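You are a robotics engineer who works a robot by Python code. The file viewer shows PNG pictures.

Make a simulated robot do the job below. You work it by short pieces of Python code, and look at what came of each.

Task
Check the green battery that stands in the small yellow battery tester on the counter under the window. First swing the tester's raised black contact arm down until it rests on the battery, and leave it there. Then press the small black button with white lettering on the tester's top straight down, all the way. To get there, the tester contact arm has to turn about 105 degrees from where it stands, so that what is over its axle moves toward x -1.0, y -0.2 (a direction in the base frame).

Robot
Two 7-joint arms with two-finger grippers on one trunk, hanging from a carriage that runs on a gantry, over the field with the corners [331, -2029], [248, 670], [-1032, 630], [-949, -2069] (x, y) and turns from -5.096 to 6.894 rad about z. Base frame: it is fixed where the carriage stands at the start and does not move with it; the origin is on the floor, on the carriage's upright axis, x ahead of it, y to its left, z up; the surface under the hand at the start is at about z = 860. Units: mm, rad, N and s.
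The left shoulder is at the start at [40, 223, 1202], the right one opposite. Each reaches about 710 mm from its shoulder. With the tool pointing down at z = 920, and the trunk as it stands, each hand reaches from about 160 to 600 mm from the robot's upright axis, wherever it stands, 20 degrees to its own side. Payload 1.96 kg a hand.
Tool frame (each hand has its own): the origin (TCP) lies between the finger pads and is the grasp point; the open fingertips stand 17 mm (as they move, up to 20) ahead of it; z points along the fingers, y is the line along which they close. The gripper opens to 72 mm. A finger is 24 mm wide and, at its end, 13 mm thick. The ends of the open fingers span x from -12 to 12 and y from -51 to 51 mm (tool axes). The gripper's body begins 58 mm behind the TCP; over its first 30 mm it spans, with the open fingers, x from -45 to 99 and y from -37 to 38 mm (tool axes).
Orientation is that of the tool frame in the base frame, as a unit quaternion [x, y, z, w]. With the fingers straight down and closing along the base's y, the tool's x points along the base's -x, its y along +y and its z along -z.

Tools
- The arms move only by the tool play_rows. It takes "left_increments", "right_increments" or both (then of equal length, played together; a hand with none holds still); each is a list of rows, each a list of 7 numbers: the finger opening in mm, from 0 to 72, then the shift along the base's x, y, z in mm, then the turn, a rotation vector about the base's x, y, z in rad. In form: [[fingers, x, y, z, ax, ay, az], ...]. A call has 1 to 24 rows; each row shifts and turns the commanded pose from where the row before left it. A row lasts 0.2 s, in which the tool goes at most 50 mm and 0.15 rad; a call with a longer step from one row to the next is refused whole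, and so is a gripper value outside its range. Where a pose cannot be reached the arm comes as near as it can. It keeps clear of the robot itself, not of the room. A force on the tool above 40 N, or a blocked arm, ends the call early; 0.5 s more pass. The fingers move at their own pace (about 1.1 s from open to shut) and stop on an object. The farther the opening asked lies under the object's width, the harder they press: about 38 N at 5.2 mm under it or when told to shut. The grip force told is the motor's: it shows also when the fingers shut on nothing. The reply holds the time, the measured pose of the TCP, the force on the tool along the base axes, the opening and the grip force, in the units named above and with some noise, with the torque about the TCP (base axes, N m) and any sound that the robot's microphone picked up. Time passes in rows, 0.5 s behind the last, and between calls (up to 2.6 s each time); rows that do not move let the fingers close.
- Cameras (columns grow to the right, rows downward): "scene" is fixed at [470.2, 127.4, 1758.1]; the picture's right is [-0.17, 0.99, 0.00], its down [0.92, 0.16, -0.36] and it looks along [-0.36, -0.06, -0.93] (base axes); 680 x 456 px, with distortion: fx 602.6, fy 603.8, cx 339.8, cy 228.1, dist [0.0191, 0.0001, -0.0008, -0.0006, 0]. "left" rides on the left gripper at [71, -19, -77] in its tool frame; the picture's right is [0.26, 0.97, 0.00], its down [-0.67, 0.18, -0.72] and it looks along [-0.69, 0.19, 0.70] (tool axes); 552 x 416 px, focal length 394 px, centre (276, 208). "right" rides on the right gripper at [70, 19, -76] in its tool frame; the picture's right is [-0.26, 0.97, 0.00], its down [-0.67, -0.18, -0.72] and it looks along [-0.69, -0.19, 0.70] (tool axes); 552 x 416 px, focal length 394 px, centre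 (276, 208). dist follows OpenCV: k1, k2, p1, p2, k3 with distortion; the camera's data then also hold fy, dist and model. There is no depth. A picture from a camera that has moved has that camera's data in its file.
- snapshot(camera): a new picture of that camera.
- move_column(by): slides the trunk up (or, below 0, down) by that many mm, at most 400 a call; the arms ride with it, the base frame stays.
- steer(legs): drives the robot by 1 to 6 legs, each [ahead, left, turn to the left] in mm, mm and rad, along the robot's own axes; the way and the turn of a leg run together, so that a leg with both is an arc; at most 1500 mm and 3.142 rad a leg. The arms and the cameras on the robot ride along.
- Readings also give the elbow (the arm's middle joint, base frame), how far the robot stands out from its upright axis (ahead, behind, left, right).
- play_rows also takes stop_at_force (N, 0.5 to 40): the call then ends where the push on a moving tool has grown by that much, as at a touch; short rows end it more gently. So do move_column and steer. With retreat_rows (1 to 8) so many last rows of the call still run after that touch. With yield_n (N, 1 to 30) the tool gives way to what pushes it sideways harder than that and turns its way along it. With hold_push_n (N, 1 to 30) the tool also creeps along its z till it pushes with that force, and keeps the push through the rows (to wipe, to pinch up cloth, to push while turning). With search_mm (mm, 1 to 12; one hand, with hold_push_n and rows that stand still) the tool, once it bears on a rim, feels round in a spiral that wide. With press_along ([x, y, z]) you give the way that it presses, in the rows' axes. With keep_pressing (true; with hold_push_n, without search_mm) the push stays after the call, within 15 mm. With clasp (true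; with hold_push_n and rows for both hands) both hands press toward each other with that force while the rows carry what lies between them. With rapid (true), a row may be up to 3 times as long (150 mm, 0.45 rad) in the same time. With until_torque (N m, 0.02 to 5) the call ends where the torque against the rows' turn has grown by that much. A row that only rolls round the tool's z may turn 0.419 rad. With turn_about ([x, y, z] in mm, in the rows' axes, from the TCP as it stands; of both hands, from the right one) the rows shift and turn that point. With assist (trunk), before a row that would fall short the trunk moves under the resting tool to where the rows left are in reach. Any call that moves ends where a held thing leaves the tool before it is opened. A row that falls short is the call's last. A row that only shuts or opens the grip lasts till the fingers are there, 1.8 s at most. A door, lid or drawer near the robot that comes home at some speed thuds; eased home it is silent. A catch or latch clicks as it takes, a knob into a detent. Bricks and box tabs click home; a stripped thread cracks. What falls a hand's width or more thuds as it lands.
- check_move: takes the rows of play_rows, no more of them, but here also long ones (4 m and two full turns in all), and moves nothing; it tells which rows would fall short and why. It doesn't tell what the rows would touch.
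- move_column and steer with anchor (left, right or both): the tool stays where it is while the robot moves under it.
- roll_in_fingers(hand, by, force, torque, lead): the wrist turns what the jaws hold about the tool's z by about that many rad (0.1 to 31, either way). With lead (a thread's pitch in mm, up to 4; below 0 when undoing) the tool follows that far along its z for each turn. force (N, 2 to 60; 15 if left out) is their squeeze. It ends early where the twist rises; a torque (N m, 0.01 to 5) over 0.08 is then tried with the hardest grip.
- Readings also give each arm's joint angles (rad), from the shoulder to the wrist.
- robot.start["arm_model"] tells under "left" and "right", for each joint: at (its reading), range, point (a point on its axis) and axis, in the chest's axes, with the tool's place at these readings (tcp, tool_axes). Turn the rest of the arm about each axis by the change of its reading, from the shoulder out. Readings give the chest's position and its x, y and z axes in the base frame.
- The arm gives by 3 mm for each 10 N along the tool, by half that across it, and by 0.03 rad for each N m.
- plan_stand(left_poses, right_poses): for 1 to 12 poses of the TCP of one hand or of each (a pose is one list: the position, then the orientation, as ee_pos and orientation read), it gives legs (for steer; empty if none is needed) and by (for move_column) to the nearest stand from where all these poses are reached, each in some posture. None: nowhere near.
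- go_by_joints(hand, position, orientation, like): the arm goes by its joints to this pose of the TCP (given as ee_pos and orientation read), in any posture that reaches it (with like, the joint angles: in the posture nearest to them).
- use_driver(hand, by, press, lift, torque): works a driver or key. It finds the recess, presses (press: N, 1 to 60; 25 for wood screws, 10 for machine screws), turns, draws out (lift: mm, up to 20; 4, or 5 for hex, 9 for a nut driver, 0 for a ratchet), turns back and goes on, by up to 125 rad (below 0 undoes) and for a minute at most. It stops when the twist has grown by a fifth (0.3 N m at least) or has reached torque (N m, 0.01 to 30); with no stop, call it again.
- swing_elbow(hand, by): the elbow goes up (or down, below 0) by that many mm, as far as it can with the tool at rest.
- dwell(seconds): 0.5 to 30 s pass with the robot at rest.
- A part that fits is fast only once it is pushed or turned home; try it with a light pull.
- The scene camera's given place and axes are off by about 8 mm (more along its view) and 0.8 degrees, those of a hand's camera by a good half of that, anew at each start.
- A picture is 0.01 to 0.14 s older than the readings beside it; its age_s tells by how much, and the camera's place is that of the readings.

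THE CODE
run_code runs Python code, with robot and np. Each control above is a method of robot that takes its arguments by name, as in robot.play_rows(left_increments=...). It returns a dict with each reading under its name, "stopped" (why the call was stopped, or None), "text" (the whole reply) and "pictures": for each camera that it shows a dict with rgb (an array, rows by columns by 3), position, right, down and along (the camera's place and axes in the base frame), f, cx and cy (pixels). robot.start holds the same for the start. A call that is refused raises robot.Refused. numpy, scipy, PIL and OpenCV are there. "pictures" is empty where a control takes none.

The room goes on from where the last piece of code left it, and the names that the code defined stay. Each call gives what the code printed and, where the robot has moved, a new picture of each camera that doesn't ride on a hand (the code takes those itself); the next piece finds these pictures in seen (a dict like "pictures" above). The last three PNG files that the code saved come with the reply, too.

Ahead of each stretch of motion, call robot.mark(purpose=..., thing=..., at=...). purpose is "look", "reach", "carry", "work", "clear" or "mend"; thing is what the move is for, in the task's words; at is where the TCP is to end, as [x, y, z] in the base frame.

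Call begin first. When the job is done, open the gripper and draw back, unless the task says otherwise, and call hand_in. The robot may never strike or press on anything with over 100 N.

Request:
begin()

```text
The code runs in /workdir/runs/start0.
t: 0.0
left_ee_pos: [347.8, 386.1, 1127.6]
left_orientation: [0.0, 1.0, 0.0, -0.001]
left_force: [-0.2, -0.6, 0.3]
left_moment: [0.04, 0.0, 0.01]
left_gripper_width: 71.9
left_finger_force: 0.1
left_joint angles: [2.847, 0.143, -0.478, 1.873, -0.023, -0.942, -0.478]
left_elbow: [136.5, 274.1, 1440.5]
right_ee_pos: [366.4, -35.6, 1218.9]
right_orientation: [0.0, 1.0, 0.0, 0.0]
right_force: [0.2, 0.3, -0.5]
right_moment: [-0.02, -0.03, -0.01]
right_gripper_width: 72.2
right_finger_force: 0.1
right_joint angles: [2.782, -0.082, 0.74, 1.497, 0.641, -1.264, 0.108]
right_elbow: [149.7, -183.7, 1436.5]
trunk travel left (down, up): [-525.0, 315.0]
robot x, y, heading: [4.0, 2.0, -0.001]
stands out: [411.0, 94.0, 437.0, 282.0]
chest position: [-0.8, -0.3, 1202.2]
chest axes: [[1.0, 0.0, 0.0], [0.0, 1.0, 0.0], [0.0, 0.0, 1.0]]
at 0 s; pictures: scene
```

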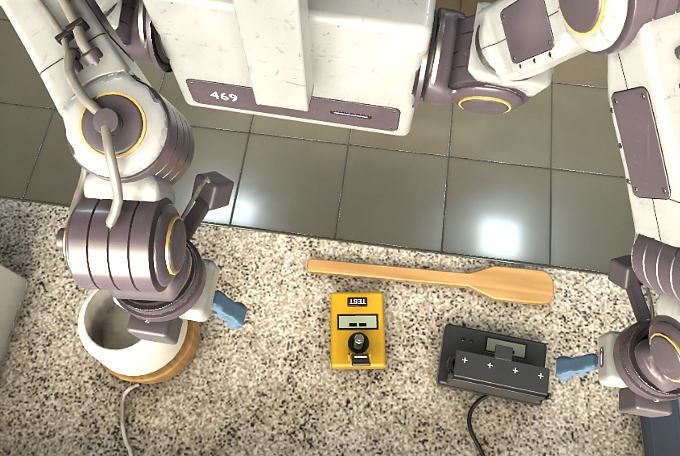

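```python
from PIL import Image
import cv2
print({k:v for k,v in robot.start.items() if k not in('pictures','text')})
P0={}
for c in ['scene','left','right']:
    r=robot.snapshot(camera=c)
    p=r['pictures'][c]; P0[c]=p
    print(c,{k:v for k,v in p.items() if k!='rgb'})
def crop(p,box,s,name):
    im=Image.fromarray(p['rgb']).crop(box)
    im=im.resize((im.width*s,im.height*s),Image.BICUBIC); im.save(name)
crop(P0['scene'],(310,275,410,385),9,'a.png')
crop(P0['left'],(0,0,552,416),2,'l.png')
crop(P0['right'],(0,0,552,416),2,'r.png')
```

```text
{'stopped': None, 't': 0.0, 'left_ee_pos': [347.8, 386.1, 1127.6], 'left_orientation': [0.0, 1.0, 0.0, -0.001], 'left_force': [-0.2, -0.6, 0.3], 'left_moment': [0.04, 0.0, 0.01], 'left_gripper_width': 71.9, 'left_finger_force': 0.1, 'left_joint angles': [2.847, 0.143, -0.478, 1.873, -0.023, -0.942, -0.478], 'left_elbow': [136.5, 274.1, 1440.5], 'right_ee_pos': [366.4, -35.6, 1218.9], 'right_orientation': [0.0, 1.0, 0.0, 0.0], 'right_force': [0.2, 0.3, -0.5], 'right_moment': [-0.02, -0.03, -0.01], 'right_gripper_width': 72.2, 'right_finger_force': 0.1, 'right_joint angles': [2.782, -0.082, 0.74, 1.497, 0.641, -1.264, 0.108], 'right_elbow': [149.7, -183.7, 1436.5], 'trunk travel left (down, up)': [-525.0, 315.0], 'robot x, y, heading': [4.0, 2.0, -0.001], 'stands out': [411.0, 94.0, 437.0, 282.0], 'chest position': [-0.8, -0.3, 1202.2], 'chest axes': [[1.0, 0.0, 0.0], [0.0, 1.0, 0.0], [0.0, 0.0, 1.0]], 'arm_model': {'left': {'at': [2.84663, 0.14242, -0.47787, 1.87256, -0.02234, -0.94265, -0.47892], 'range': [[-1.15192, 2.96706], [-0.40143, 2.56563], [-2.56563, 2.56563], [0.03491, 2.51327], [-1.46608, 1.46608], [-2.00713, 2.00713], [-3.00197, 3.00197]], 'point': [[40.0, 157.9, 0.0], [40.0, 222.7, 0.0], [62.5, 233.8, 74.1], [138.0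, 272.3, 237.9], [296.9, 359.9, 140.5], [346.7, 385.8, 99.7], [346.7, 385.8, 44.7]], 'axis': [[0.0, -1.0, 0.0], [-0.9568, 0.0, 0.2907], [-0.2878, -0.1419, -0.9471], [-0.4767, 0.879, 0.0131], [0.5217, 0.2708, 0.809], [0.4608, -0.8875, 0.0], [0.0001, 0.0, 1.0]], 'slides': [False, False, False, False, False, False, False], 'tcp': [346.7, 385.8, -73.3], 'tool_axes': [[-1.0, 0.0001, 0.0001], [0.0001, 1.0, 0.0], [-0.0001, 0.0, -1.0]]}, 'right': {'at': [2.7824, -0.08255, 0.74072, 1.49714, 0.64054, -1.26414, 0.10786], 'range': [[-1.15192, 2.96706], [-0.40143, 2.56563], [-2.56563, 2.56563], [0.03491, 2.51327], [-1.46608, 1.46608], [-2.00713, 2.00713], [-3.00197, 3.00197]], 'point': [[40.0, -157.9, 0.0], [40.0, -222.7, 0.0], [67.4, -216.2, 73.0], [149.9, -182.5, 234.5], [300.1, -43.6, 211.6], [365.9, -36.4, 190.7], [365.9, -36.4, 135.7]], 'axis': [[0.0, -1.0, 0.0], [0.9362, 0.0, -0.3515], [0.3503, 0.0824, 0.933], [-0.6531, 0.7355, 0.1802], [-0.3, -0.0327, -0.9534], [0.108, -0.9941, 0.0001], [0.0002, -0.0001, -1.0]], 'slides': [False, False, False, False, False, False, False], 'tcp': [365.9, -36.4, 17.7], 'tool_axes': [[-1.0, -0.0004, -0.0002], [-0.0004, 1.0, -0.0001], [0.0002, -0.0001, -1.0]]}}}
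scene {'position': array([ 470.2,  127.4, 1758.1]), 'right': array([-0.1688,  0.9856,  0.    ]), 'down': array([ 0.9182,  0.1573, -0.3636]), 'along': array([-0.3584, -0.0614, -0.9316]), 'f': 602.6, 'cx': 339.8, 'cy': 228.1, 'fy': 603.8, 'dist': array([ 0.0191,  0.0001, -0.0008, -0.0006,  0.    ]), 'model': 'radial', 'age_s': 0.063}
left {'position': array([ 275.6,  366.4, 1207. ]), 'right': array([-2.611e-01,  9.653e-01, -3.000e-04]), 'down': array([0.6744, 0.1826, 0.7154]), 'along': array([ 0.6908,  0.1865, -0.6987]), 'f': 393.9, 'cx': 276.0, 'cy': 208.0, 'age_s': 0.018}
right {'position': array([ 295.5,  -19.1, 1293. ]), 'right': array([2.613e-01, 9.653e-01, 9.000e-04]), 'down': array([ 0.6739, -0.1831,  0.7157]), 'along': array([ 0.691 , -0.1863, -0.6984]), 'f': 393.9, 'cx': 276.0, 'cy': 208.0, 'age_s': 0.021}
at 0 s; pictures: a.png, l.png, r.png
```

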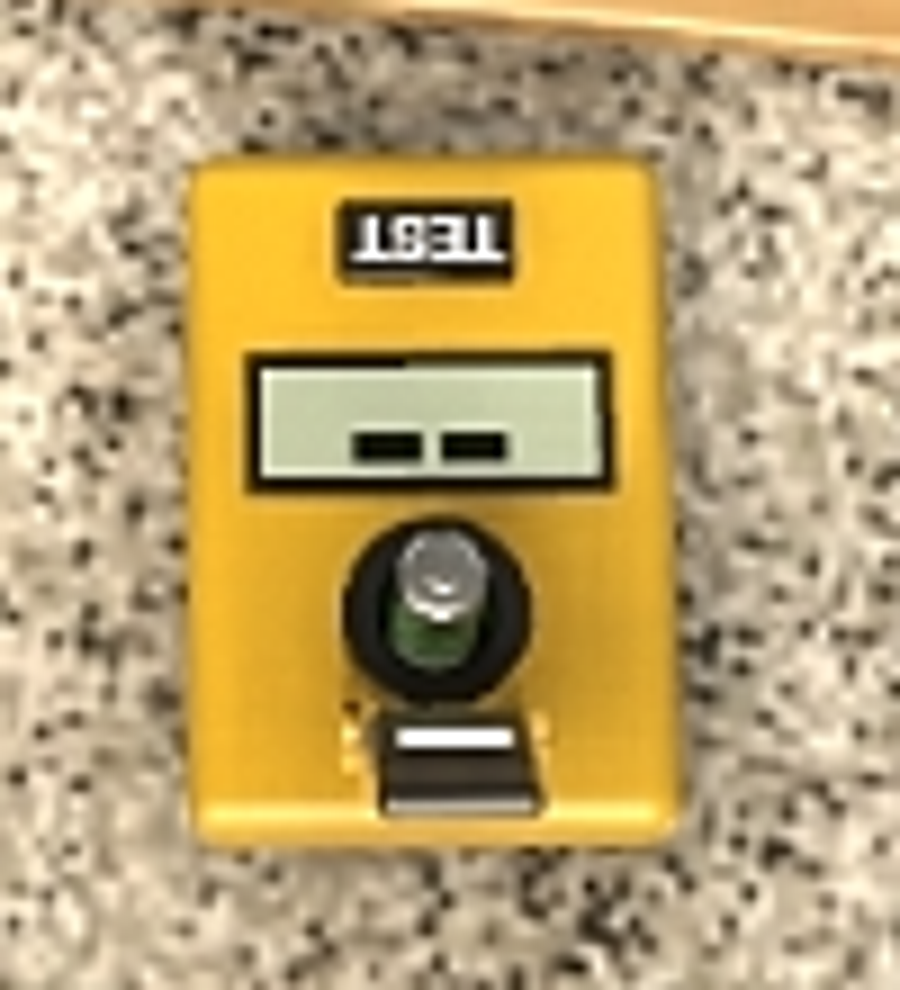

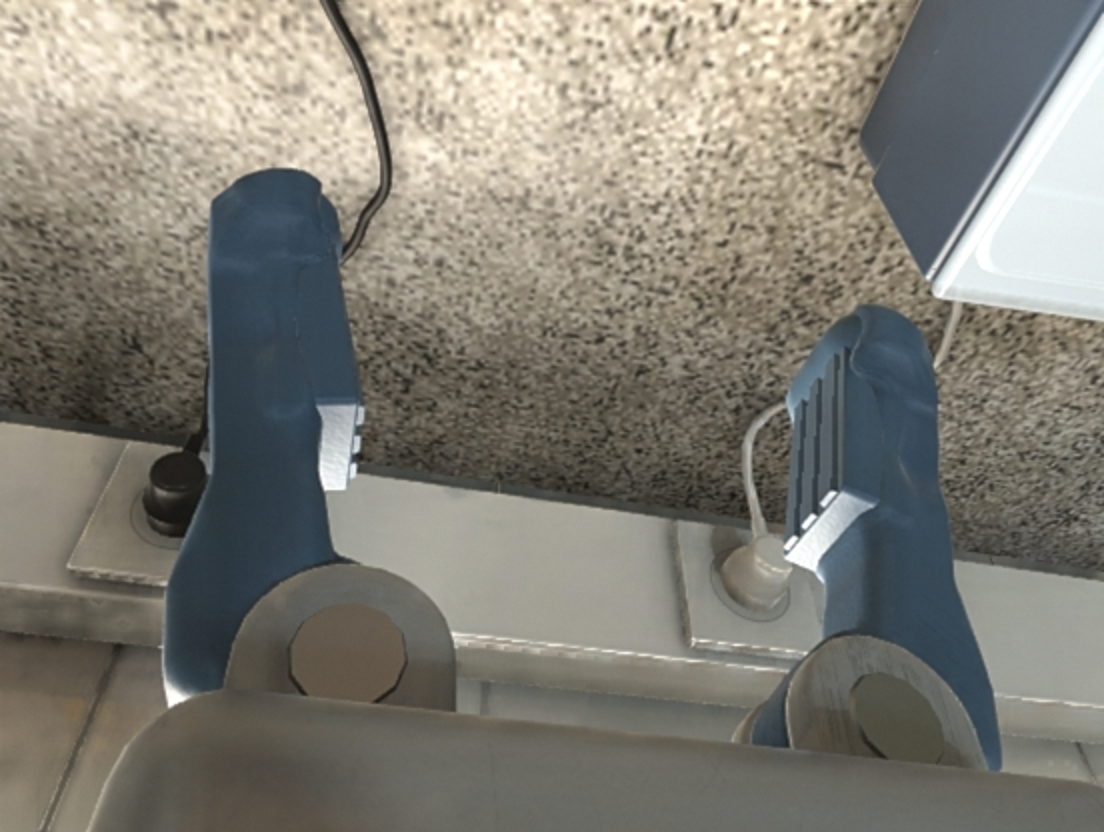

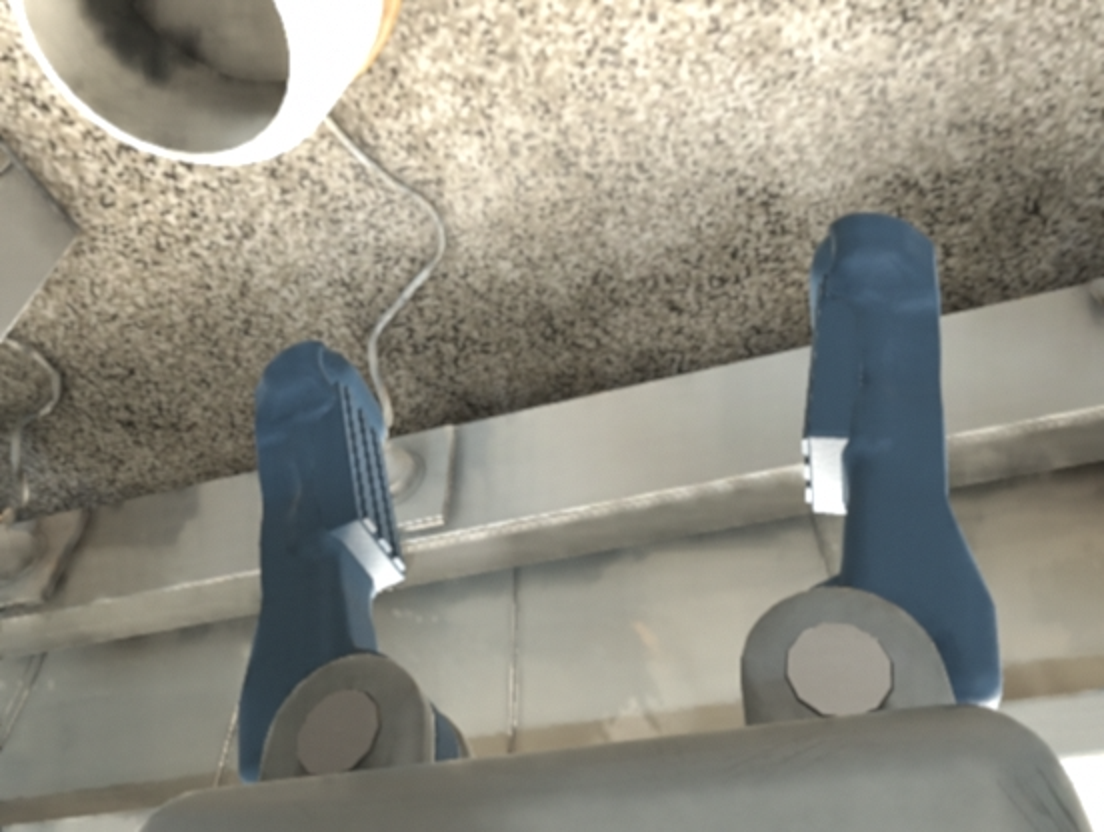

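```python
def ray(p,u,v):
    if 'dist' in p:
        K=np.array([[p['f'],0,p['cx']],[0,p['fy'],p['cy']],[0,0,1]])
        x,y=cv2.undistortPoints(np.array([[[u,v]]],float),K,np.array(p['dist']))[0,0]
    else:
        x,y=(u-p['cx'])/p['f'],(v-p['cy'])/p['f']
    d=p['along']+x*p['right']+y*p['down']
    return np.array(p['position']),d/np.linalg.norm(d)
def atz(p,u,v,z):
    o,d=ray(p,u,v); return o+d*(z-o[2])/d[2]
def proj(p,X):
    d=np.array(X,float)-p['position']; z=d@p['along']
    x,y=d@p['right']/z,d@p['down']/z
    if 'dist' in p:
        k1,k2,p1,p2,k3=p['dist']; r2=x*x+y*y; s=1+k1*r2+k2*r2*r2
        x,y=x*s+2*p1*x*y+p2*(r2+2*x*x),y*s+p1*(r2+2*y*y)+2*p2*x*y
    return np.array([p['cx']+p['f']*x,p['cy']+p.get('fy',p['f'])*y])
np.set_printoptions(precision=2,suppress=True)
S=P0['scene']
def sp(a,b): return (310+a/9-0.5,275+b/9-0.5)
for n,(a,b),zs in [('c1',(188,157),[860,885]),('c2',(657,155),[860,885]),('c3',(685,843),[860,885]),('c4',(192,845),[860,885]),('btn',(427,240),[880,890]),('sock',(436,610),[880,890]),('bat',(442,573),[920,935]),('armtip',(462,805),[940,960,980]),('armwhite',(455,738),[940,960,980])]:
    print(n,[atz(S,*sp(a,b),z) for z in zs])
for n,uv,z in [('cup',(135,335),960),('cupbase',(150,335),865),('cupR',(199,335),865),('chargerL',(440,380),880),('chargerL2',(447,325),880),('spat',(308,266),870),('edge',(340,240),860),('edge',(600,272),860)]:
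    print(n,atz(S,*uv,z))
ims=[robot.snapshot(camera='scene')['pictures']['scene']['rgb'].astype(float) for i in range(8)]
Sm=dict(S); Sm['rgb']=np.clip(np.mean(ims,0),0,255).astype(np.uint8)
Sg=dict(S); Sg['rgb']=(255*(np.mean(ims,0)/255)**0.55).astype(np.uint8)
crop(Sg,(335,325,385,377),18,'a.png')
crop(Sm,(0,0,680,456),2,'b.png')
```

```text
c1 [array([230.71,  71.71, 860.  ]), array([237.38,  73.26, 885.  ])]
c2 [array([216.85, 150.57, 860.  ]), array([223.91, 149.92, 885.  ])]
c3 [array([330.23, 171.59, 860.  ]), array([334.13, 170.36, 885.  ])]
c4 [array([344.1 ,  92.49, 860.  ]), array([347.61,  93.46, 885.  ])]
btn [array([243.31, 114.51, 880.  ]), array([245.89, 114.66, 890.  ])]
sock [array([303.51, 125.67, 880.  ]), array([305.41, 125.69, 890.  ])]
bat [array([305.31, 125.76, 920.  ]), array([308.26, 125.79, 935.  ])]
armtip [array([342.81, 134.17, 940.  ]), array([345.92, 134.01, 960.  ]), array([349.04, 133.84, 980.  ])]
armwhite [array([333.26, 131.6 , 940.  ]), array([336.6, 131.5, 960. ]), array([339.95, 131.39, 980.  ])]
cup [ 358.79 -167.15  960.  ]
cupbase [ 341.83 -180.36  865.  ]
cupR [ 329.7  -108.86  865.  ]
chargerL [336.6  249.19 880.  ]
chargerL2 [256.33 250.78 880.  ]
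spat [198.62  31.07 870.  ]
edge [144.58  71.94 860.  ]
edge [128.6  478.42 860.  ]
at 0 s; pictures: a.png, b.png
```

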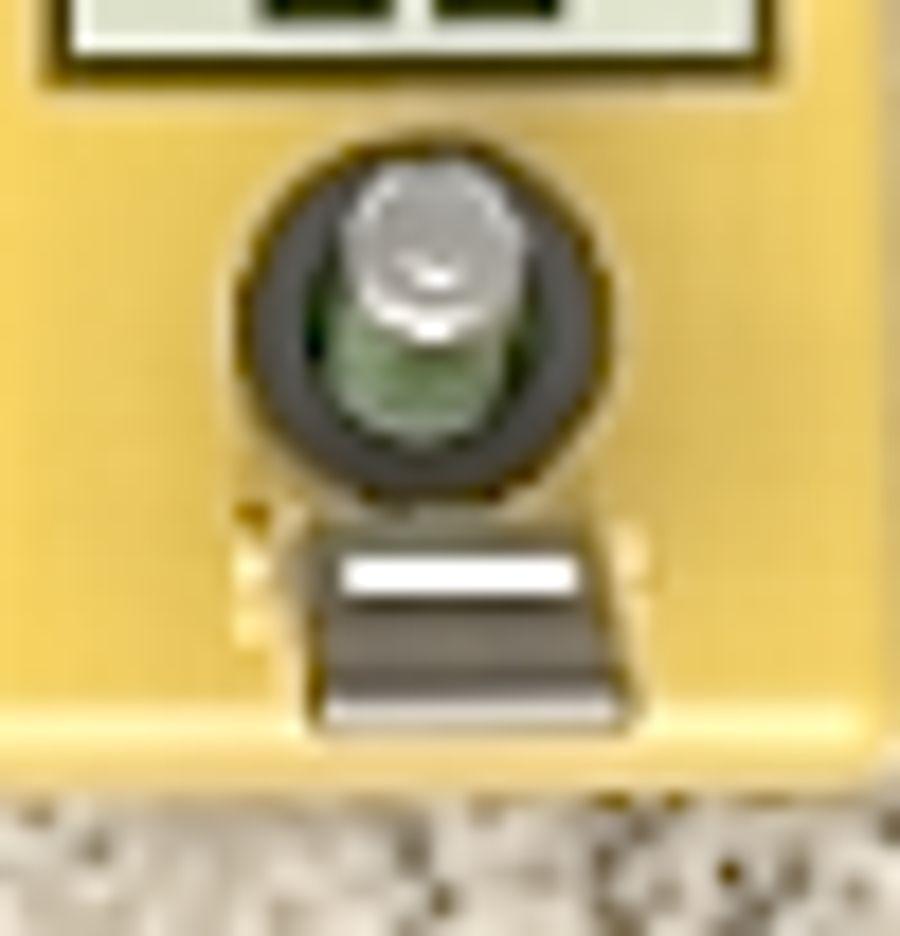

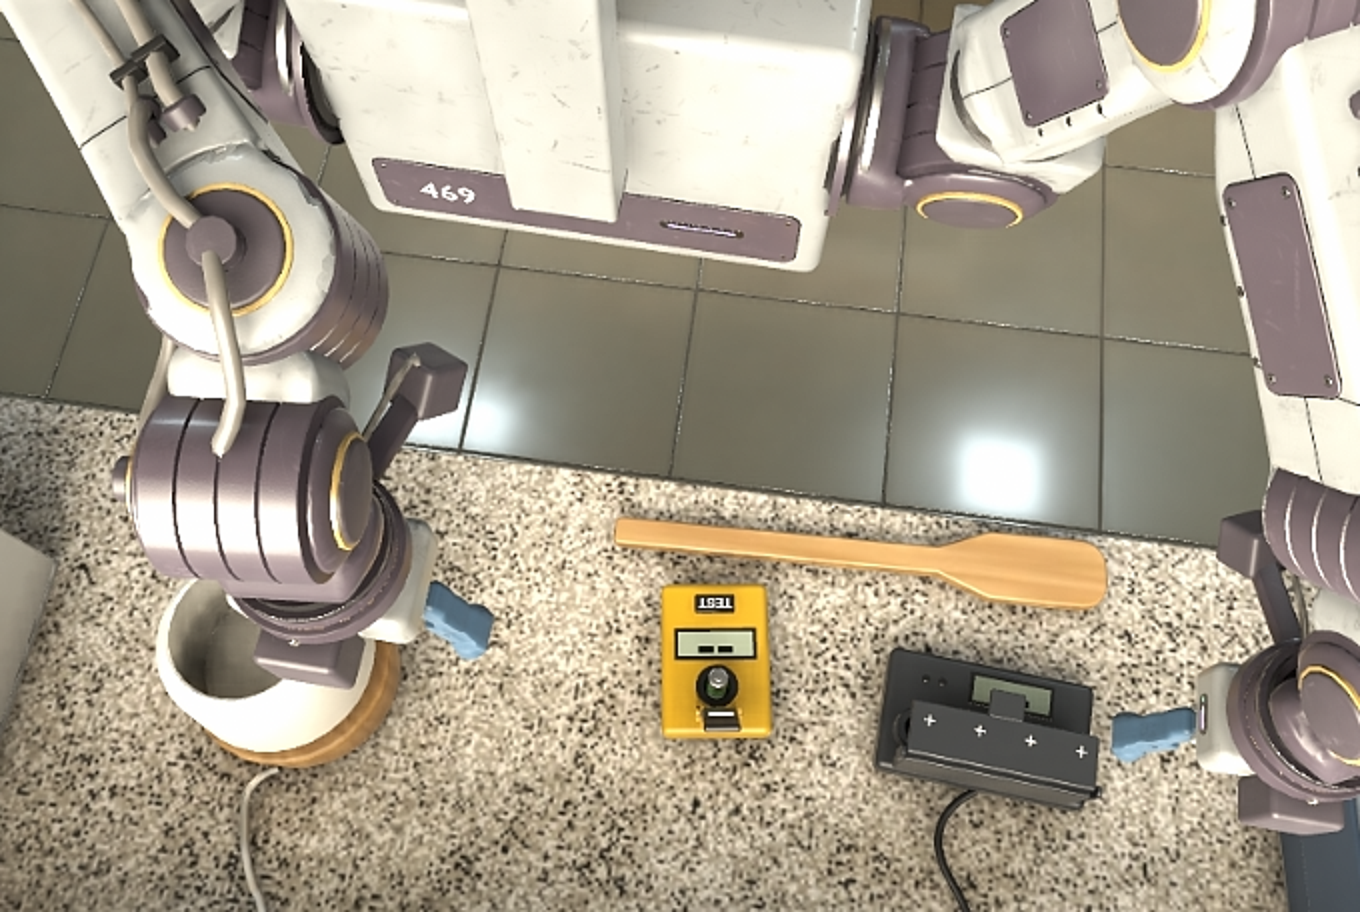

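```python
from scipy.spatial.transform import Rotation as Rot
cmd=np.array([347.8,386.1,1127.6]); 
def line_rows(d,rv,n,g):
    t=np.linspace(0,1,n+1); s=0.5-0.5*np.cos(np.pi*t); s=0.6*s+0.4*t; w=np.diff(s)
    return [[g,*map(float,np.array(d)*k),*map(float,np.array(rv)*k)] for k in w]
def show(r):
    print(r['text'])
W1=np.array([282,180,1058.])
rows=line_rows(W1-cmd,[0,0,0.06],9,0)
print(robot.check_move(left_increments=rows)['text'])
robot.mark(purpose='reach',thing="the tester's raised black contact arm",at=W1.tolist())
r=robot.play_rows(left_increments=rows); show(r); cmd=W1.copy()
def snap(c,n=4):
    rs=[robot.snapshot(camera=c)['pictures'][c] for i in range(n)]
    p=dict(rs[-1]); p['rgb']=np.mean([q['rgb'].astype(float) for q in rs],0).astype(np.uint8)
    for k in ['position','right','down','along']: p[k]=np.mean([q[k] for q in rs],0)
    return p
L1=snap('left'); crop(L1,(0,0,552,416),2,'l.png'); print({k:v for k,v in L1.items() if k!='rgb'})
```

```text
every row is in reach
t: 2.4
left_ee_pos: [282.3, 179.1, 1058.6]
left_orientation: [-0.029, 1.0, 0.002, 0.001]
left_force: [0.2, -0.3, -0.5]
left_moment: [0.01, -0.01, -0.05]
left_gripper_width: 0.0
left_finger_force: 36.0
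left_joint angles: [2.951, -0.086, 0.14, 2.398, -0.063, -0.539, 0.243]
left_elbow: [115.6, 194.8, 1449.2]
right_ee_pos: [366.4, -35.6, 1218.8]
right_orientation: [0.0, 1.0, 0.0, 0.0]
right_force: [-0.4, 0.9, -0.1]
right_moment: [0.03, -0.01, -0.03]
right_gripper_width: 72.2
right_finger_force: 0.0
right_joint angles: [2.782, -0.082, 0.74, 1.497, 0.641, -1.264, 0.108]
right_elbow: [151.3, -179.9, 1437.4]
left joints allow a turn about the tool's z of: [3.142, -2.793]
trunk travel left (down, up): [-525.0, 315.0]
robot x, y, heading: [4.0, 2.0, -0.001]
stands out: [411.0, 94.0, 278.0, 282.0]
chest position: [-0.8, -0.3, 1202.2]
chest axes: [[1.0, 0.0, 0.0], [0.0, 1.0, 0.0], [0.0, 0.0, 1.0]]
{'position': array([ 211.6,  154.7, 1136.5]), 'right': array([-0.32,  0.95, -0.  ]), 'down': array([0.66, 0.22, 0.72]), 'along': array([ 0.68,  0.23, -0.7 ]), 'f': 393.9, 'cx': 276.0, 'cy': 208.0, 'age_s': 0.042}
at 2 s; pictures: scene, l.png
```

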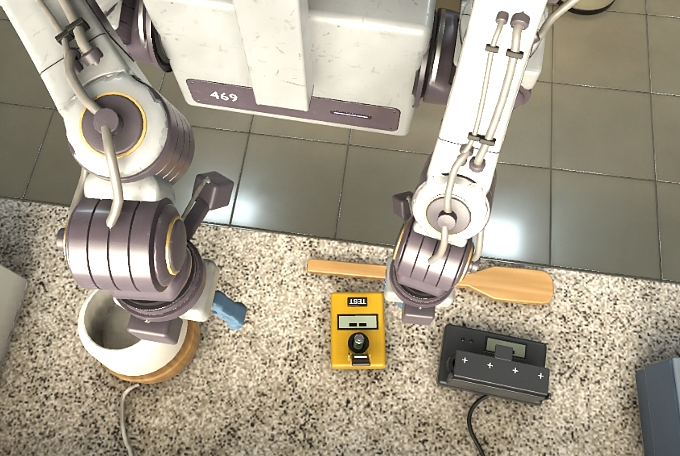

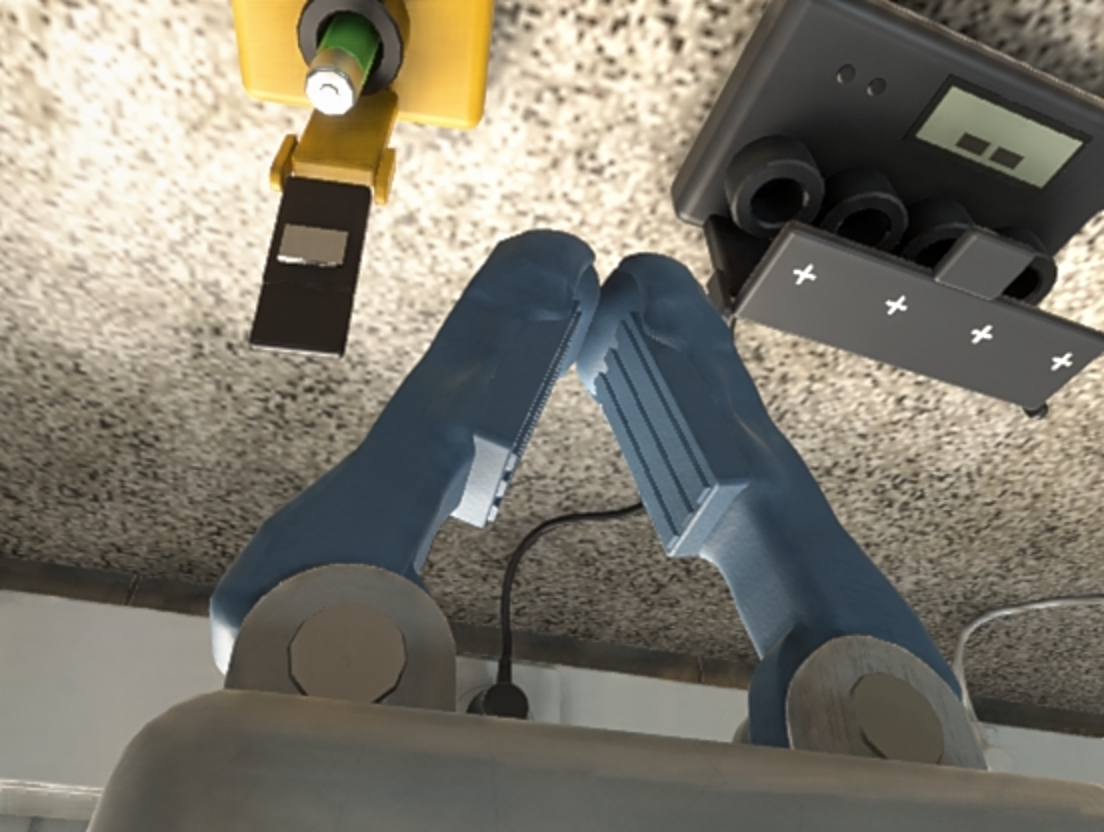

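```python
def gam(p,g=0.6):
    q=dict(p); q['rgb']=(255*(p['rgb']/255.)**g).astype(np.uint8); return q
L1=snap('left',8)
crop(gam(L1),(105,0,255,190),6,'a.png')
crop(gam(L1),(200,100,400,300),5,'b.png')
S1=snap('scene',8)
crop(gam(S1,0.8),(320,260,470,380),7,'c.png')
```

```text
at 2 s; pictures: a.png, b.png, c.png
```

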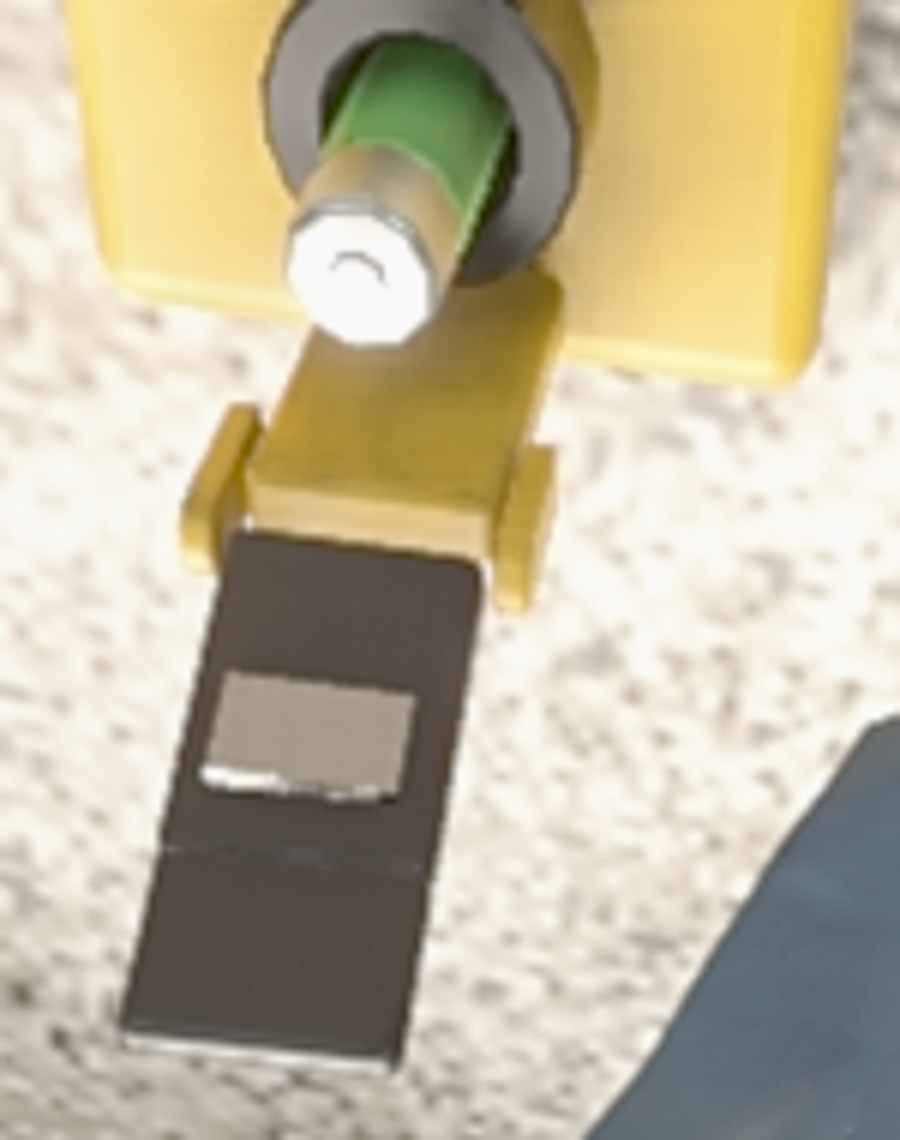

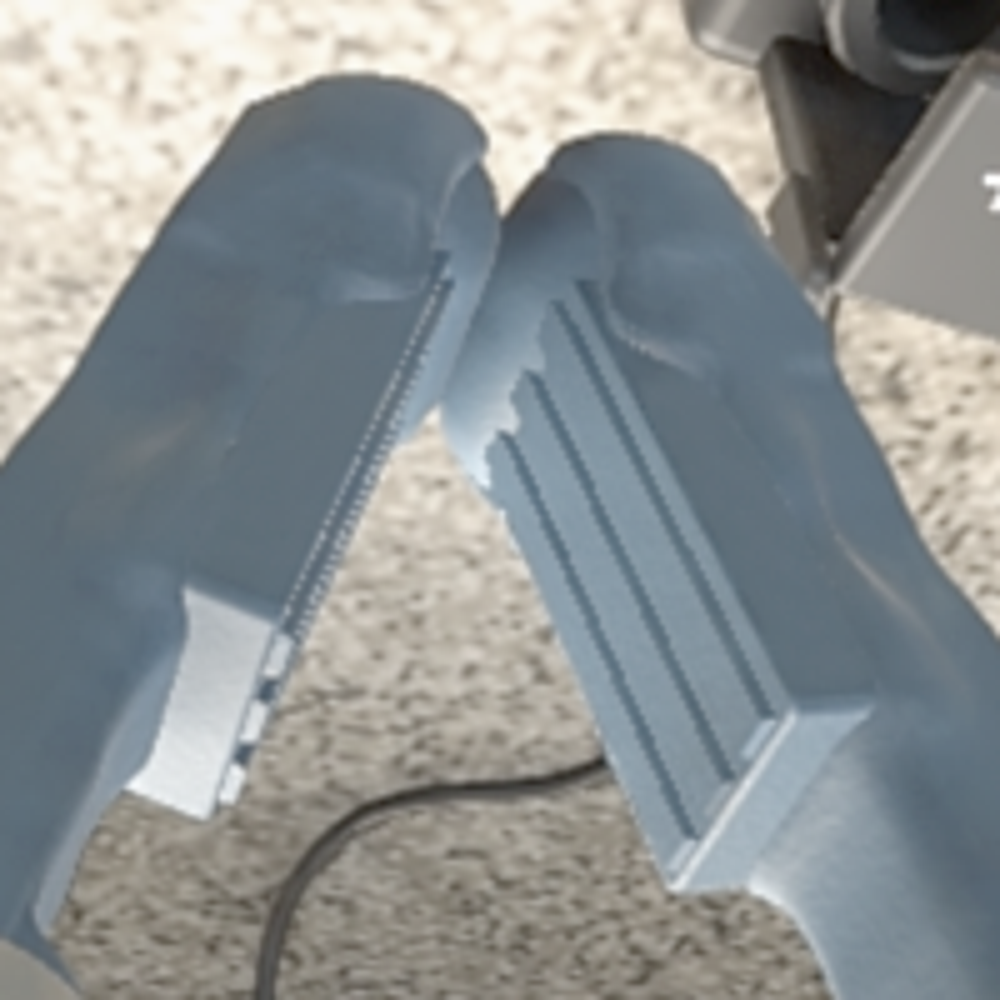

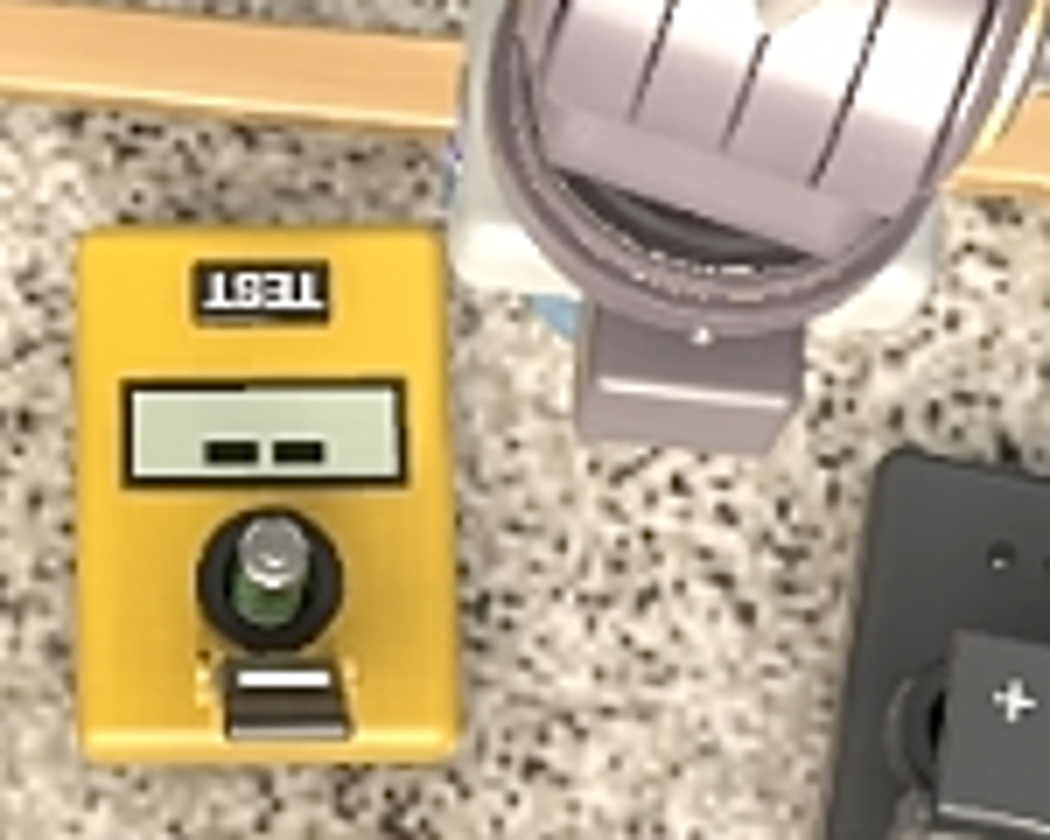

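```python
def tri(obs):
    A=np.zeros((3,3));b=np.zeros(3);rs=[]
    for p,uv in obs:
        o,d=ray(p,*uv); M=np.eye(3)-np.outer(d,d); A+=M;b+=M@o; rs.append((o,M))
    X=np.linalg.solve(A,b); return X,[M@(X-o) for o,M in rs]
def s18(a,b): return (335+a/18-0.5,325+b/18-0.5)
def l6(a,b): return (105+a/6-0.5,b/6-0.5)
def s2(a,b): return (a/2-0.5,b/2-0.5)
pts={'bat':(s18(433,245),l6(358,278)),'sock':(s18(423,322),l6(420,113)),
'tipR':(s18(318,700),l6(122,1036)),'tipL':(s18(628,700),l6(401,1066)),
'padR':(s18(342,575),l6(202,775)),'padL':(s18(580,575),l6(397,795)),
'earR':(s18(250,600),l6(200,548)),'earL':(s18(632,600),l6(513,583)),
'cornR':(sp(195,840),l6(108,295)),'cornL':(sp(682,838),l6(805,388)),
'plus1':(s2(930,720),s2(804,274)),'plus2':(s2(980,731),s2(896,305)),'plus3':(s2(1031,741),s2(982,335)),'plus4':(s2(1081,751),s2(1062,361))}
for k,(a,b) in pts.items():
    X,e=tri([(S,a),(L1,b)]); print(k,X,e[0])
# fingertip in tool frame
Rt=Rot.from_quat(r['left_orientation']).as_matrix(); T=np.array(r['left_ee_pos'])
for q in [(0,0,0),(0,0,17),(0,0,20),(12,0,10),(-12,0,10),(8,0,17),(12,0,20)]:
    uv=proj(L1,T+Rt@np.array(q)); print(q,uv,(uv+0.5-[200,100])*5)
print(Rt.T@(L1['position']-T))
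```

```text
bat [309.71 127.14 941.26] [ 0.27  1.42 -0.06]
sock [309.13 126.73 907.87] [ 0.17  0.91 -0.03]
tipR [352.28 123.96 992.18] [ 0.18  1.04 -0.03]
tipL [348.52 145.43 992.12] [0.09 1.23 0.01]
padR [340.24 124.33 972.23] [ 0.23  1.26 -0.04]
padL [337.2  140.54 972.3 ] [ 0.07  0.62 -0.  ]
earR [338.32 117.38 942.89] [ 0.2   0.92 -0.04]
earL [333.29 145.05 942.42] [0.05 0.57 0.  ]
cornR [347.37  95.   886.96] [ 0.32  1.12 -0.09]
cornL [333.82 169.58 887.46] [ 0.   -0.08 -0.  ]
plus1 [315.85 267.54 948.5 ] [ 0.7  -1.26 -0.35]
plus2 [317.47 300.89 947.19] [ 1.   -1.37 -0.49]
plus3 [318.71 334.24 946.98] [ 1.46 -1.63 -0.7 ]
plus4 [319.72 367.16 946.27] [ 1.72 -1.62 -0.81]
(0, 0, 0) [278.74 193.76] [396.22 471.31]
(0, 0, 17) [278.66 155.14] [395.82 278.22]
(0, 0, 20) [278.65 149.11] [395.76 248.05]
(12, 0, 10) [290.5  137.28] [454.98 188.88]
(-12, 0, 10) [268.48 198.46] [344.92 494.82]
(8, 0, 17) [286.   134.02] [432.52 172.59]
(12, 0, 20) [289.73 116.79] [451.13  86.45]
[ 71.83 -19.95 -78.13]
at 2 s; pictures: none, as the robot has not moved
```

```python
def multi(items,s,name):
    ims=[Image.fromarray(gam(p)['rgb']).crop(b).resize(((b[2]-b[0])*s,(b[3]-b[1])*s),Image.BICUBIC) for p,b in items]
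    W=sum(i.width for i in ims);H=max(i.height for i in ims)
    o=Image.new('RGB',(W,H));x=0
    for i in ims:o.paste(i,(x,0));x+=i.width
    o.save(name)
multi([(P0['left'],(140,190,200,260)),(P0['left'],(385,230,445,300))],10,'a.png')
multi([(L1,(215,205,275,275)),(L1,(322,220,382,290))],10,'b.png')
R0=snap('right',8)
multi([(R0,(155,245,215,315)),(R0,(385,200,445,270))],10,'c.png')
```

```text
at 2 s; pictures: a.png, b.png, c.png
```

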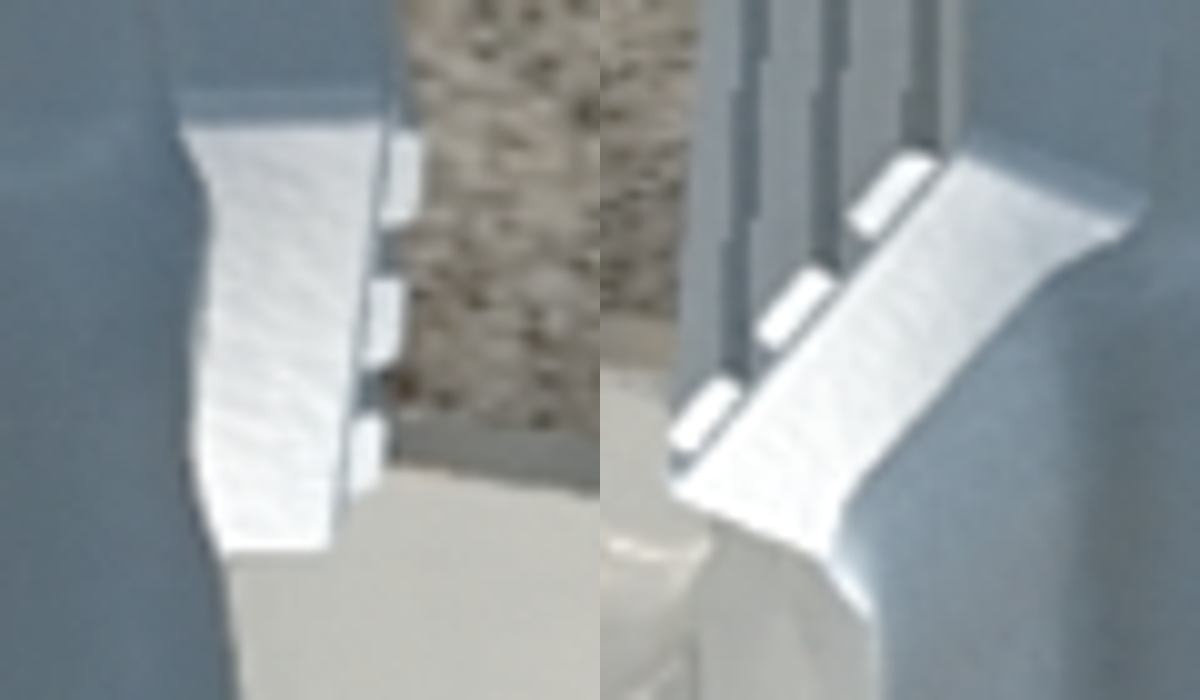

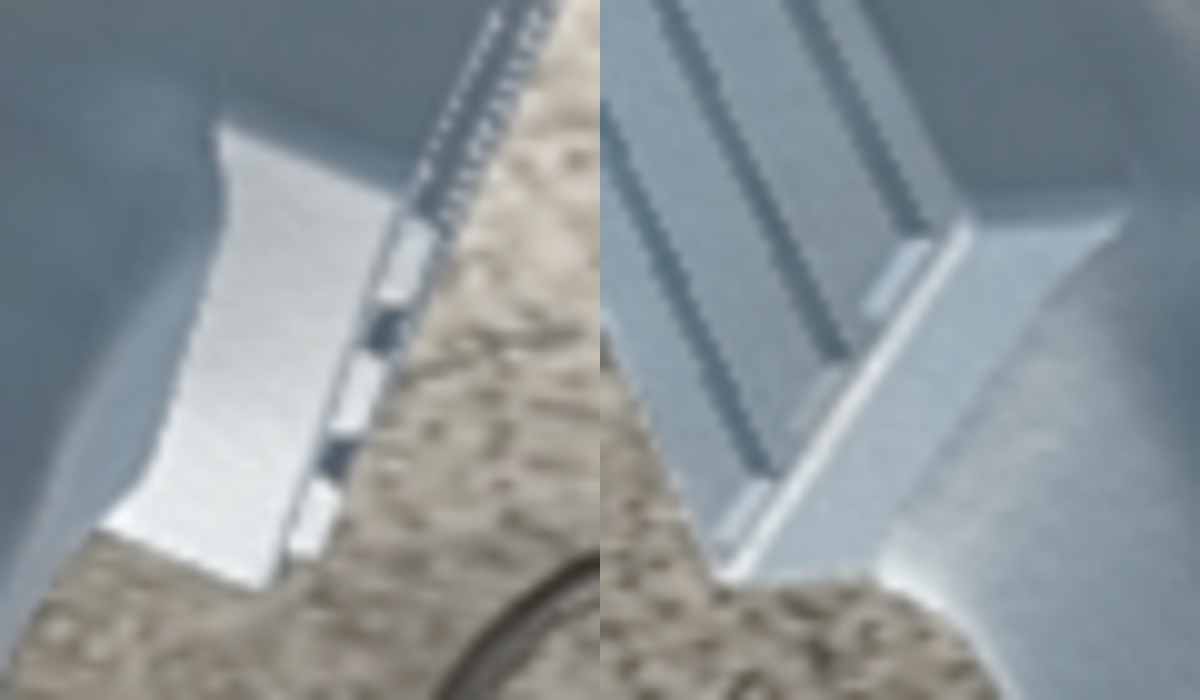

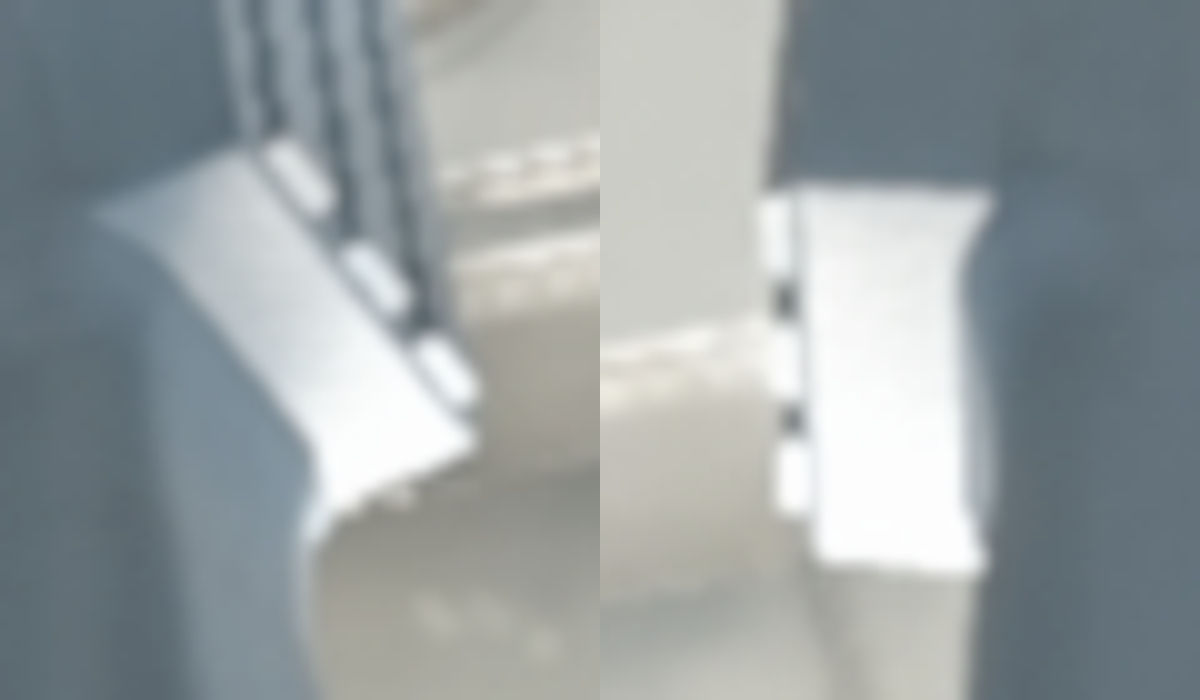

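```python
from scipy.optimize import least_squares
def toolcam(p,pos,q):
    R=Rot.from_quat(q).as_matrix()
    return dict(position=R.T@(p['position']-np.array(pos)),right=R.T@p['right'],down=R.T@p['down'],along=R.T@p['along'],f=p['f'],cx=p['cx'],cy=p['cy'])
CL=toolcam(P0['left'],robot.start['left_ee_pos'],robot.start['left_orientation'])
CR=toolcam(P0['right'],robot.start['right_ee_pos'],robot.start['right_orientation'])
CL1=toolcam(L1,r['left_ee_pos'],r['left_orientation'])
print(CL,CR,CL1,sep='\n')
CL['position']=np.array([71.8,-19.8,-78.6])
def pert(c,d):
    R=Rot.from_rotvec(d[3:6]).as_matrix(); q=dict(c); q['position']=c['position']+d[:3]
    for k in['right','down','along']: q[k]=R@c[k]
    return q
def px(o,a,b,s=10): return np.array([o[0]+a/s-0.5,o[1]+b/s-0.5])
obs=[('L','o',1,-1,px((140,190),383,122)),('L','o',-1,-1,px((140,190),330,549)),('L','o',1,1,px((385,230),360,155)),('L','o',-1,1,px((385,230),72,490)),
('L','c',1,-1,px((215,205),397,203)),('L','c',-1,-1,px((215,205),265,588)),('L','c',1,1,px((322,220),365,225)),('L','c',-1,1,px((322,220),120,580)),
('R','o',1,-1,px((155,245),240,152)),('R','o',-1,-1,px((155,245),478,445)),('R','o',1,1,px((385,200),200,187)),('R','o',-1,1,px((385,200),218,563)),
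('L','p',1,-1,px((0,0),347,654,2)),('L','p',1,1,px((0,0),897,719,2)),('R','p',1,-1,px((0,0),338,731,2)),('R','p',1,1,px((0,0),839,669,2))]
def res(x):
    cl,cr=pert(CL,x[:6]),pert(CR,x[6:12]); a,yo,zo,yc,zc,xp,yp,zp=x[12:20]; out=[]
    for c,k,sx,sy,uv in obs:
        X={'o':(sx*a,sy*yo,zo),'c':(sx*a,sy*yc,zc),'p':(xp,sy*yp,zp)}[k]
        out+=list((proj(cl if c=='L' else cr,X)-uv)/(1.5 if k=='p' else 0.5))
    out+=list(x[:3]/2.7)+list(x[3:6]/0.006)+list(x[6:9]/2.7)+list(x[9:12]/0.006)
    out.append((np.hypot(yo-yp,zo-zp)-np.hypot(yc-yp,zc-zp))/0.2)
    return out
f=least_squares(res,np.r_[np.zeros(12),8,30,-15,12,-15,15,30,-50])
print(f.x[:3],f.x[3:6]*57.3,f.x[6:9],f.x[9:12]*57.3,f.x[12:]); print(np.array(f.fun))
print(np.sqrt(np.diag(np.linalg.inv(f.jac.T@f.jac))))
dL=f.x[:6]; cl=pert(CL,dL)
for q in [(0,0,0),(0,0,17),(0,0,20),(12,0,10),(-12,0,10),(8,0,17),(-8,0,17),(12,0,20)]:
    uv=proj(cl,q); print(q,(uv+0.5-[200,100])*5)
```

```text
{'position': array([ 72.36, -19.7 , -79.26]), 'right': array([0.26, 0.97, 0.  ]), 'down': array([-0.67,  0.18, -0.72]), 'along': array([-0.69,  0.19,  0.7 ]), 'f': 393.9, 'cx': 276.0, 'cy': 208.0}
{'position': array([ 70.9,  16.5, -74.1]), 'right': array([-0.26,  0.97, -0.  ]), 'down': array([-0.67, -0.18, -0.72]), 'along': array([-0.69, -0.19,  0.7 ]), 'f': 393.9, 'cx': 276.0, 'cy': 208.0}
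{'position': array([ 71.83, -19.95, -78.13]), 'right': array([0.26, 0.97, 0.  ]), 'down': array([-0.67,  0.18, -0.72]), 'along': array([-0.69,  0.18,  0.7 ]), 'f': 393.9, 'cx': 276.0, 'cy': 208.0}
[-6.33 -2.69  3.74] [-0.29 -0.24  0.17] [ 4.55 -0.06 -3.74] [-0.23 -0.19  0.38] [  6.93  26.81 -19.74  11.21 -22.15   8.93  23.12 -46.91]
[ 0.25  0.18  0.28 -0.43 -0.13 -0.28  0.17  0.29  0.15 -1.15 -0.41  0.58
 -1.14  0.19  0.77  0.67  0.9  -0.86 -1.39  0.53 -0.4   0.55  0.84 -0.13
  0.14  0.13 -0.02  0.16 -0.04  0.12 -0.08 -0.34 -2.34 -1.    1.39 -0.85
 -0.7   0.5   1.69 -0.02 -1.39 -0.68 -0.54  1.11 -0.24]
[1.72 0.68 1.92 0.   0.   0.   1.98 0.62 1.92 0.   0.01 0.   0.19 0.7
 2.45 0.3  2.41 0.49 0.63 2.09]
(0, 0, 0) [471.53 425.09]
(0, 0, 17) [461.39 224.69]
(0, 0, 20) [459.82 193.57]
(12, 0, 10) [533.05 123.88]
(-12, 0, 10) [407.22 454.59]
(8, 0, 17) [503.16 110.4 ]
(-8, 0, 17) [423.53 328.3 ]
(12, 0, 20) [522.76  18.59]
at 2 s; pictures: none, as the robot has not moved
```

```python
def fix(p,d=None):
    d=dL if d is None else d
    A=np.c_[p['right'],p['down'],p['along']]; B=np.c_[CL['right'],CL['down'],CL['along']]
    R=A@np.linalg.inv(B)
    return pert(p,np.r_[R@d[:3],R@d[3:6]])
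L1f=fix(L1)
for k,(a,b) in pts.items():
    X,e=tri([(S,a),(L1f,b)]); print(k,X,e[0],'on hand ray',X-e[1])
rows=[[0,93,-42,-28,0,0,0.12],[0,0,0,-32,0,0,0],[0,-45,-8,0,0,0,0],[0,-35,-6,-35,0,0,0],[0,0,0,15,0,0,0],[0,-52,-10,0,0,0,0],[0,0,0,-75,0,0,0]]
print(robot.check_move(left_increments=rows)['text'])
```

```text
bat [311.21 127.09 948.97] [ 0.25  1.36 -0.05] on hand ray [311.46 128.45 948.92]
sock [310.89 126.78 917.21] [ 0.17  0.94 -0.03] on hand ray [311.06 127.73 917.17]
tipR [352.74 123.67 995.52] [ 0.13  0.73 -0.02] on hand ray [352.86 124.39 995.49]
tipL [349.04 144.6  995.75] [0.03 0.47 0.01] on hand ray [349.08 145.07 995.75]
padR [340.97 124.14 976.89] [ 0.18  1.03 -0.04] on hand ray [341.15 125.17 976.85]
padL [337.98 139.92 977.24] [ 0.01  0.09 -0.  ] on hand ray [337.99 140.01 977.24]
earR [339.28 117.46 948.83] [ 0.19  0.92 -0.04] on hand ray [339.47 118.38 948.78]
earL [334.34 144.38 948.95] [0.   0.03 0.  ] on hand ray [334.34 144.41 948.95]
cornR [348.54  95.71 894.42] [ 0.43  1.55 -0.12] on hand ray [348.97  97.26 894.29]
cornL [335.27 168.3  896.51] [ 0.02 -0.92 -0.05] on hand ray [335.29 167.37 896.46]
plus1 [318.22 264.21 953.24] [ 2.04 -3.63 -1.02] on hand ray [320.26 260.58 952.22]
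plus2 [320.16 297.42 951.08] [ 2.78 -3.82 -1.35] on hand ray [322.94 293.6  949.73]
plus3 [321.67 330.73 950.2 ] [ 3.62 -4.05 -1.72] on hand ray [325.29 326.68 948.47]
plus4 [322.92 363.66 949.  ] [ 4.18 -3.96 -1.96] on hand ray [327.1  359.71 947.04]
every row is in reach
at 2 s; pictures: scene
```

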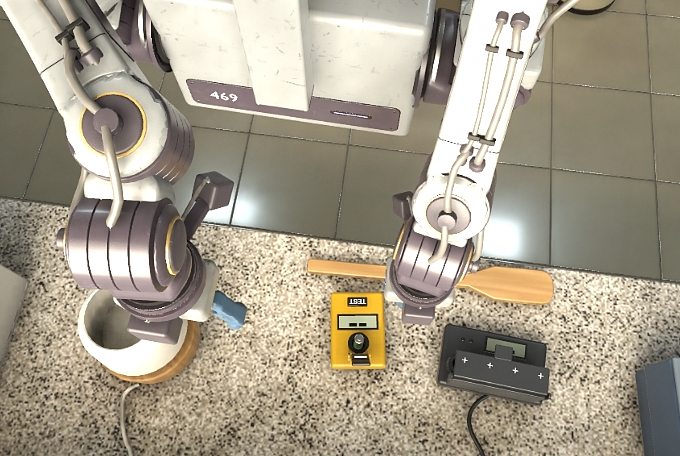

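```python
W2=np.array([381,139,1030.])
robot.mark(purpose='reach',thing="the tester's raised black contact arm",at=W2.tolist())
r=robot.play_rows(left_increments=line_rows(W2-cmd,[0,0,0.12],6,0)); show(r); cmd=W2.copy()
L2=snap('left',8); L2f=fix(L2); crop(L2,(0,0,552,416),2,'l.png')
crop(gam(L2),(200,0,380,140),6,'a.png')
```

```text
t: 4.2
left_ee_pos: [380.8, 137.5, 1033.1]
left_orientation: [-0.089, 0.996, 0.0, -0.001]
left_force: [0.3, 0.4, 0.4]
left_moment: [-0.03, -0.04, 0.02]
left_gripper_width: 0.0
left_finger_force: 36.4
left_joint angles: [2.588, -0.147, 0.187, 1.923, -0.031, -0.651, 0.435]
left_elbow: [197.7, 180.7, 1409.2]
right_ee_pos: [366.4, -35.6, 1218.9]
right_orientation: [0.0, 1.0, 0.0, 0.0]
right_force: [0.0, 0.6, 0.1]
right_moment: [0.0, 0.01, 0.0]
right_gripper_width: 72.2
right_finger_force: 0.0
right_joint angles: [2.782, -0.082, 0.74, 1.497, 0.641, -1.264, 0.108]
right_elbow: [151.3, -179.9, 1437.4]
left joints allow a turn about the tool's z of: [1.222, -2.793]
trunk travel left (down, up): [-525.0, 315.0]
robot x, y, heading: [4.0, 2.0, -0.001]
stands out: [428.0, 94.0, 281.0, 282.0]
chest position: [-0.8, -0.2, 1202.2]
chest axes: [[1.0, 0.0, 0.0], [0.0, 1.0, 0.0001], [0.0, -0.0001, 1.0]]
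at 4 s; pictures: scene, l.png, a.png
```

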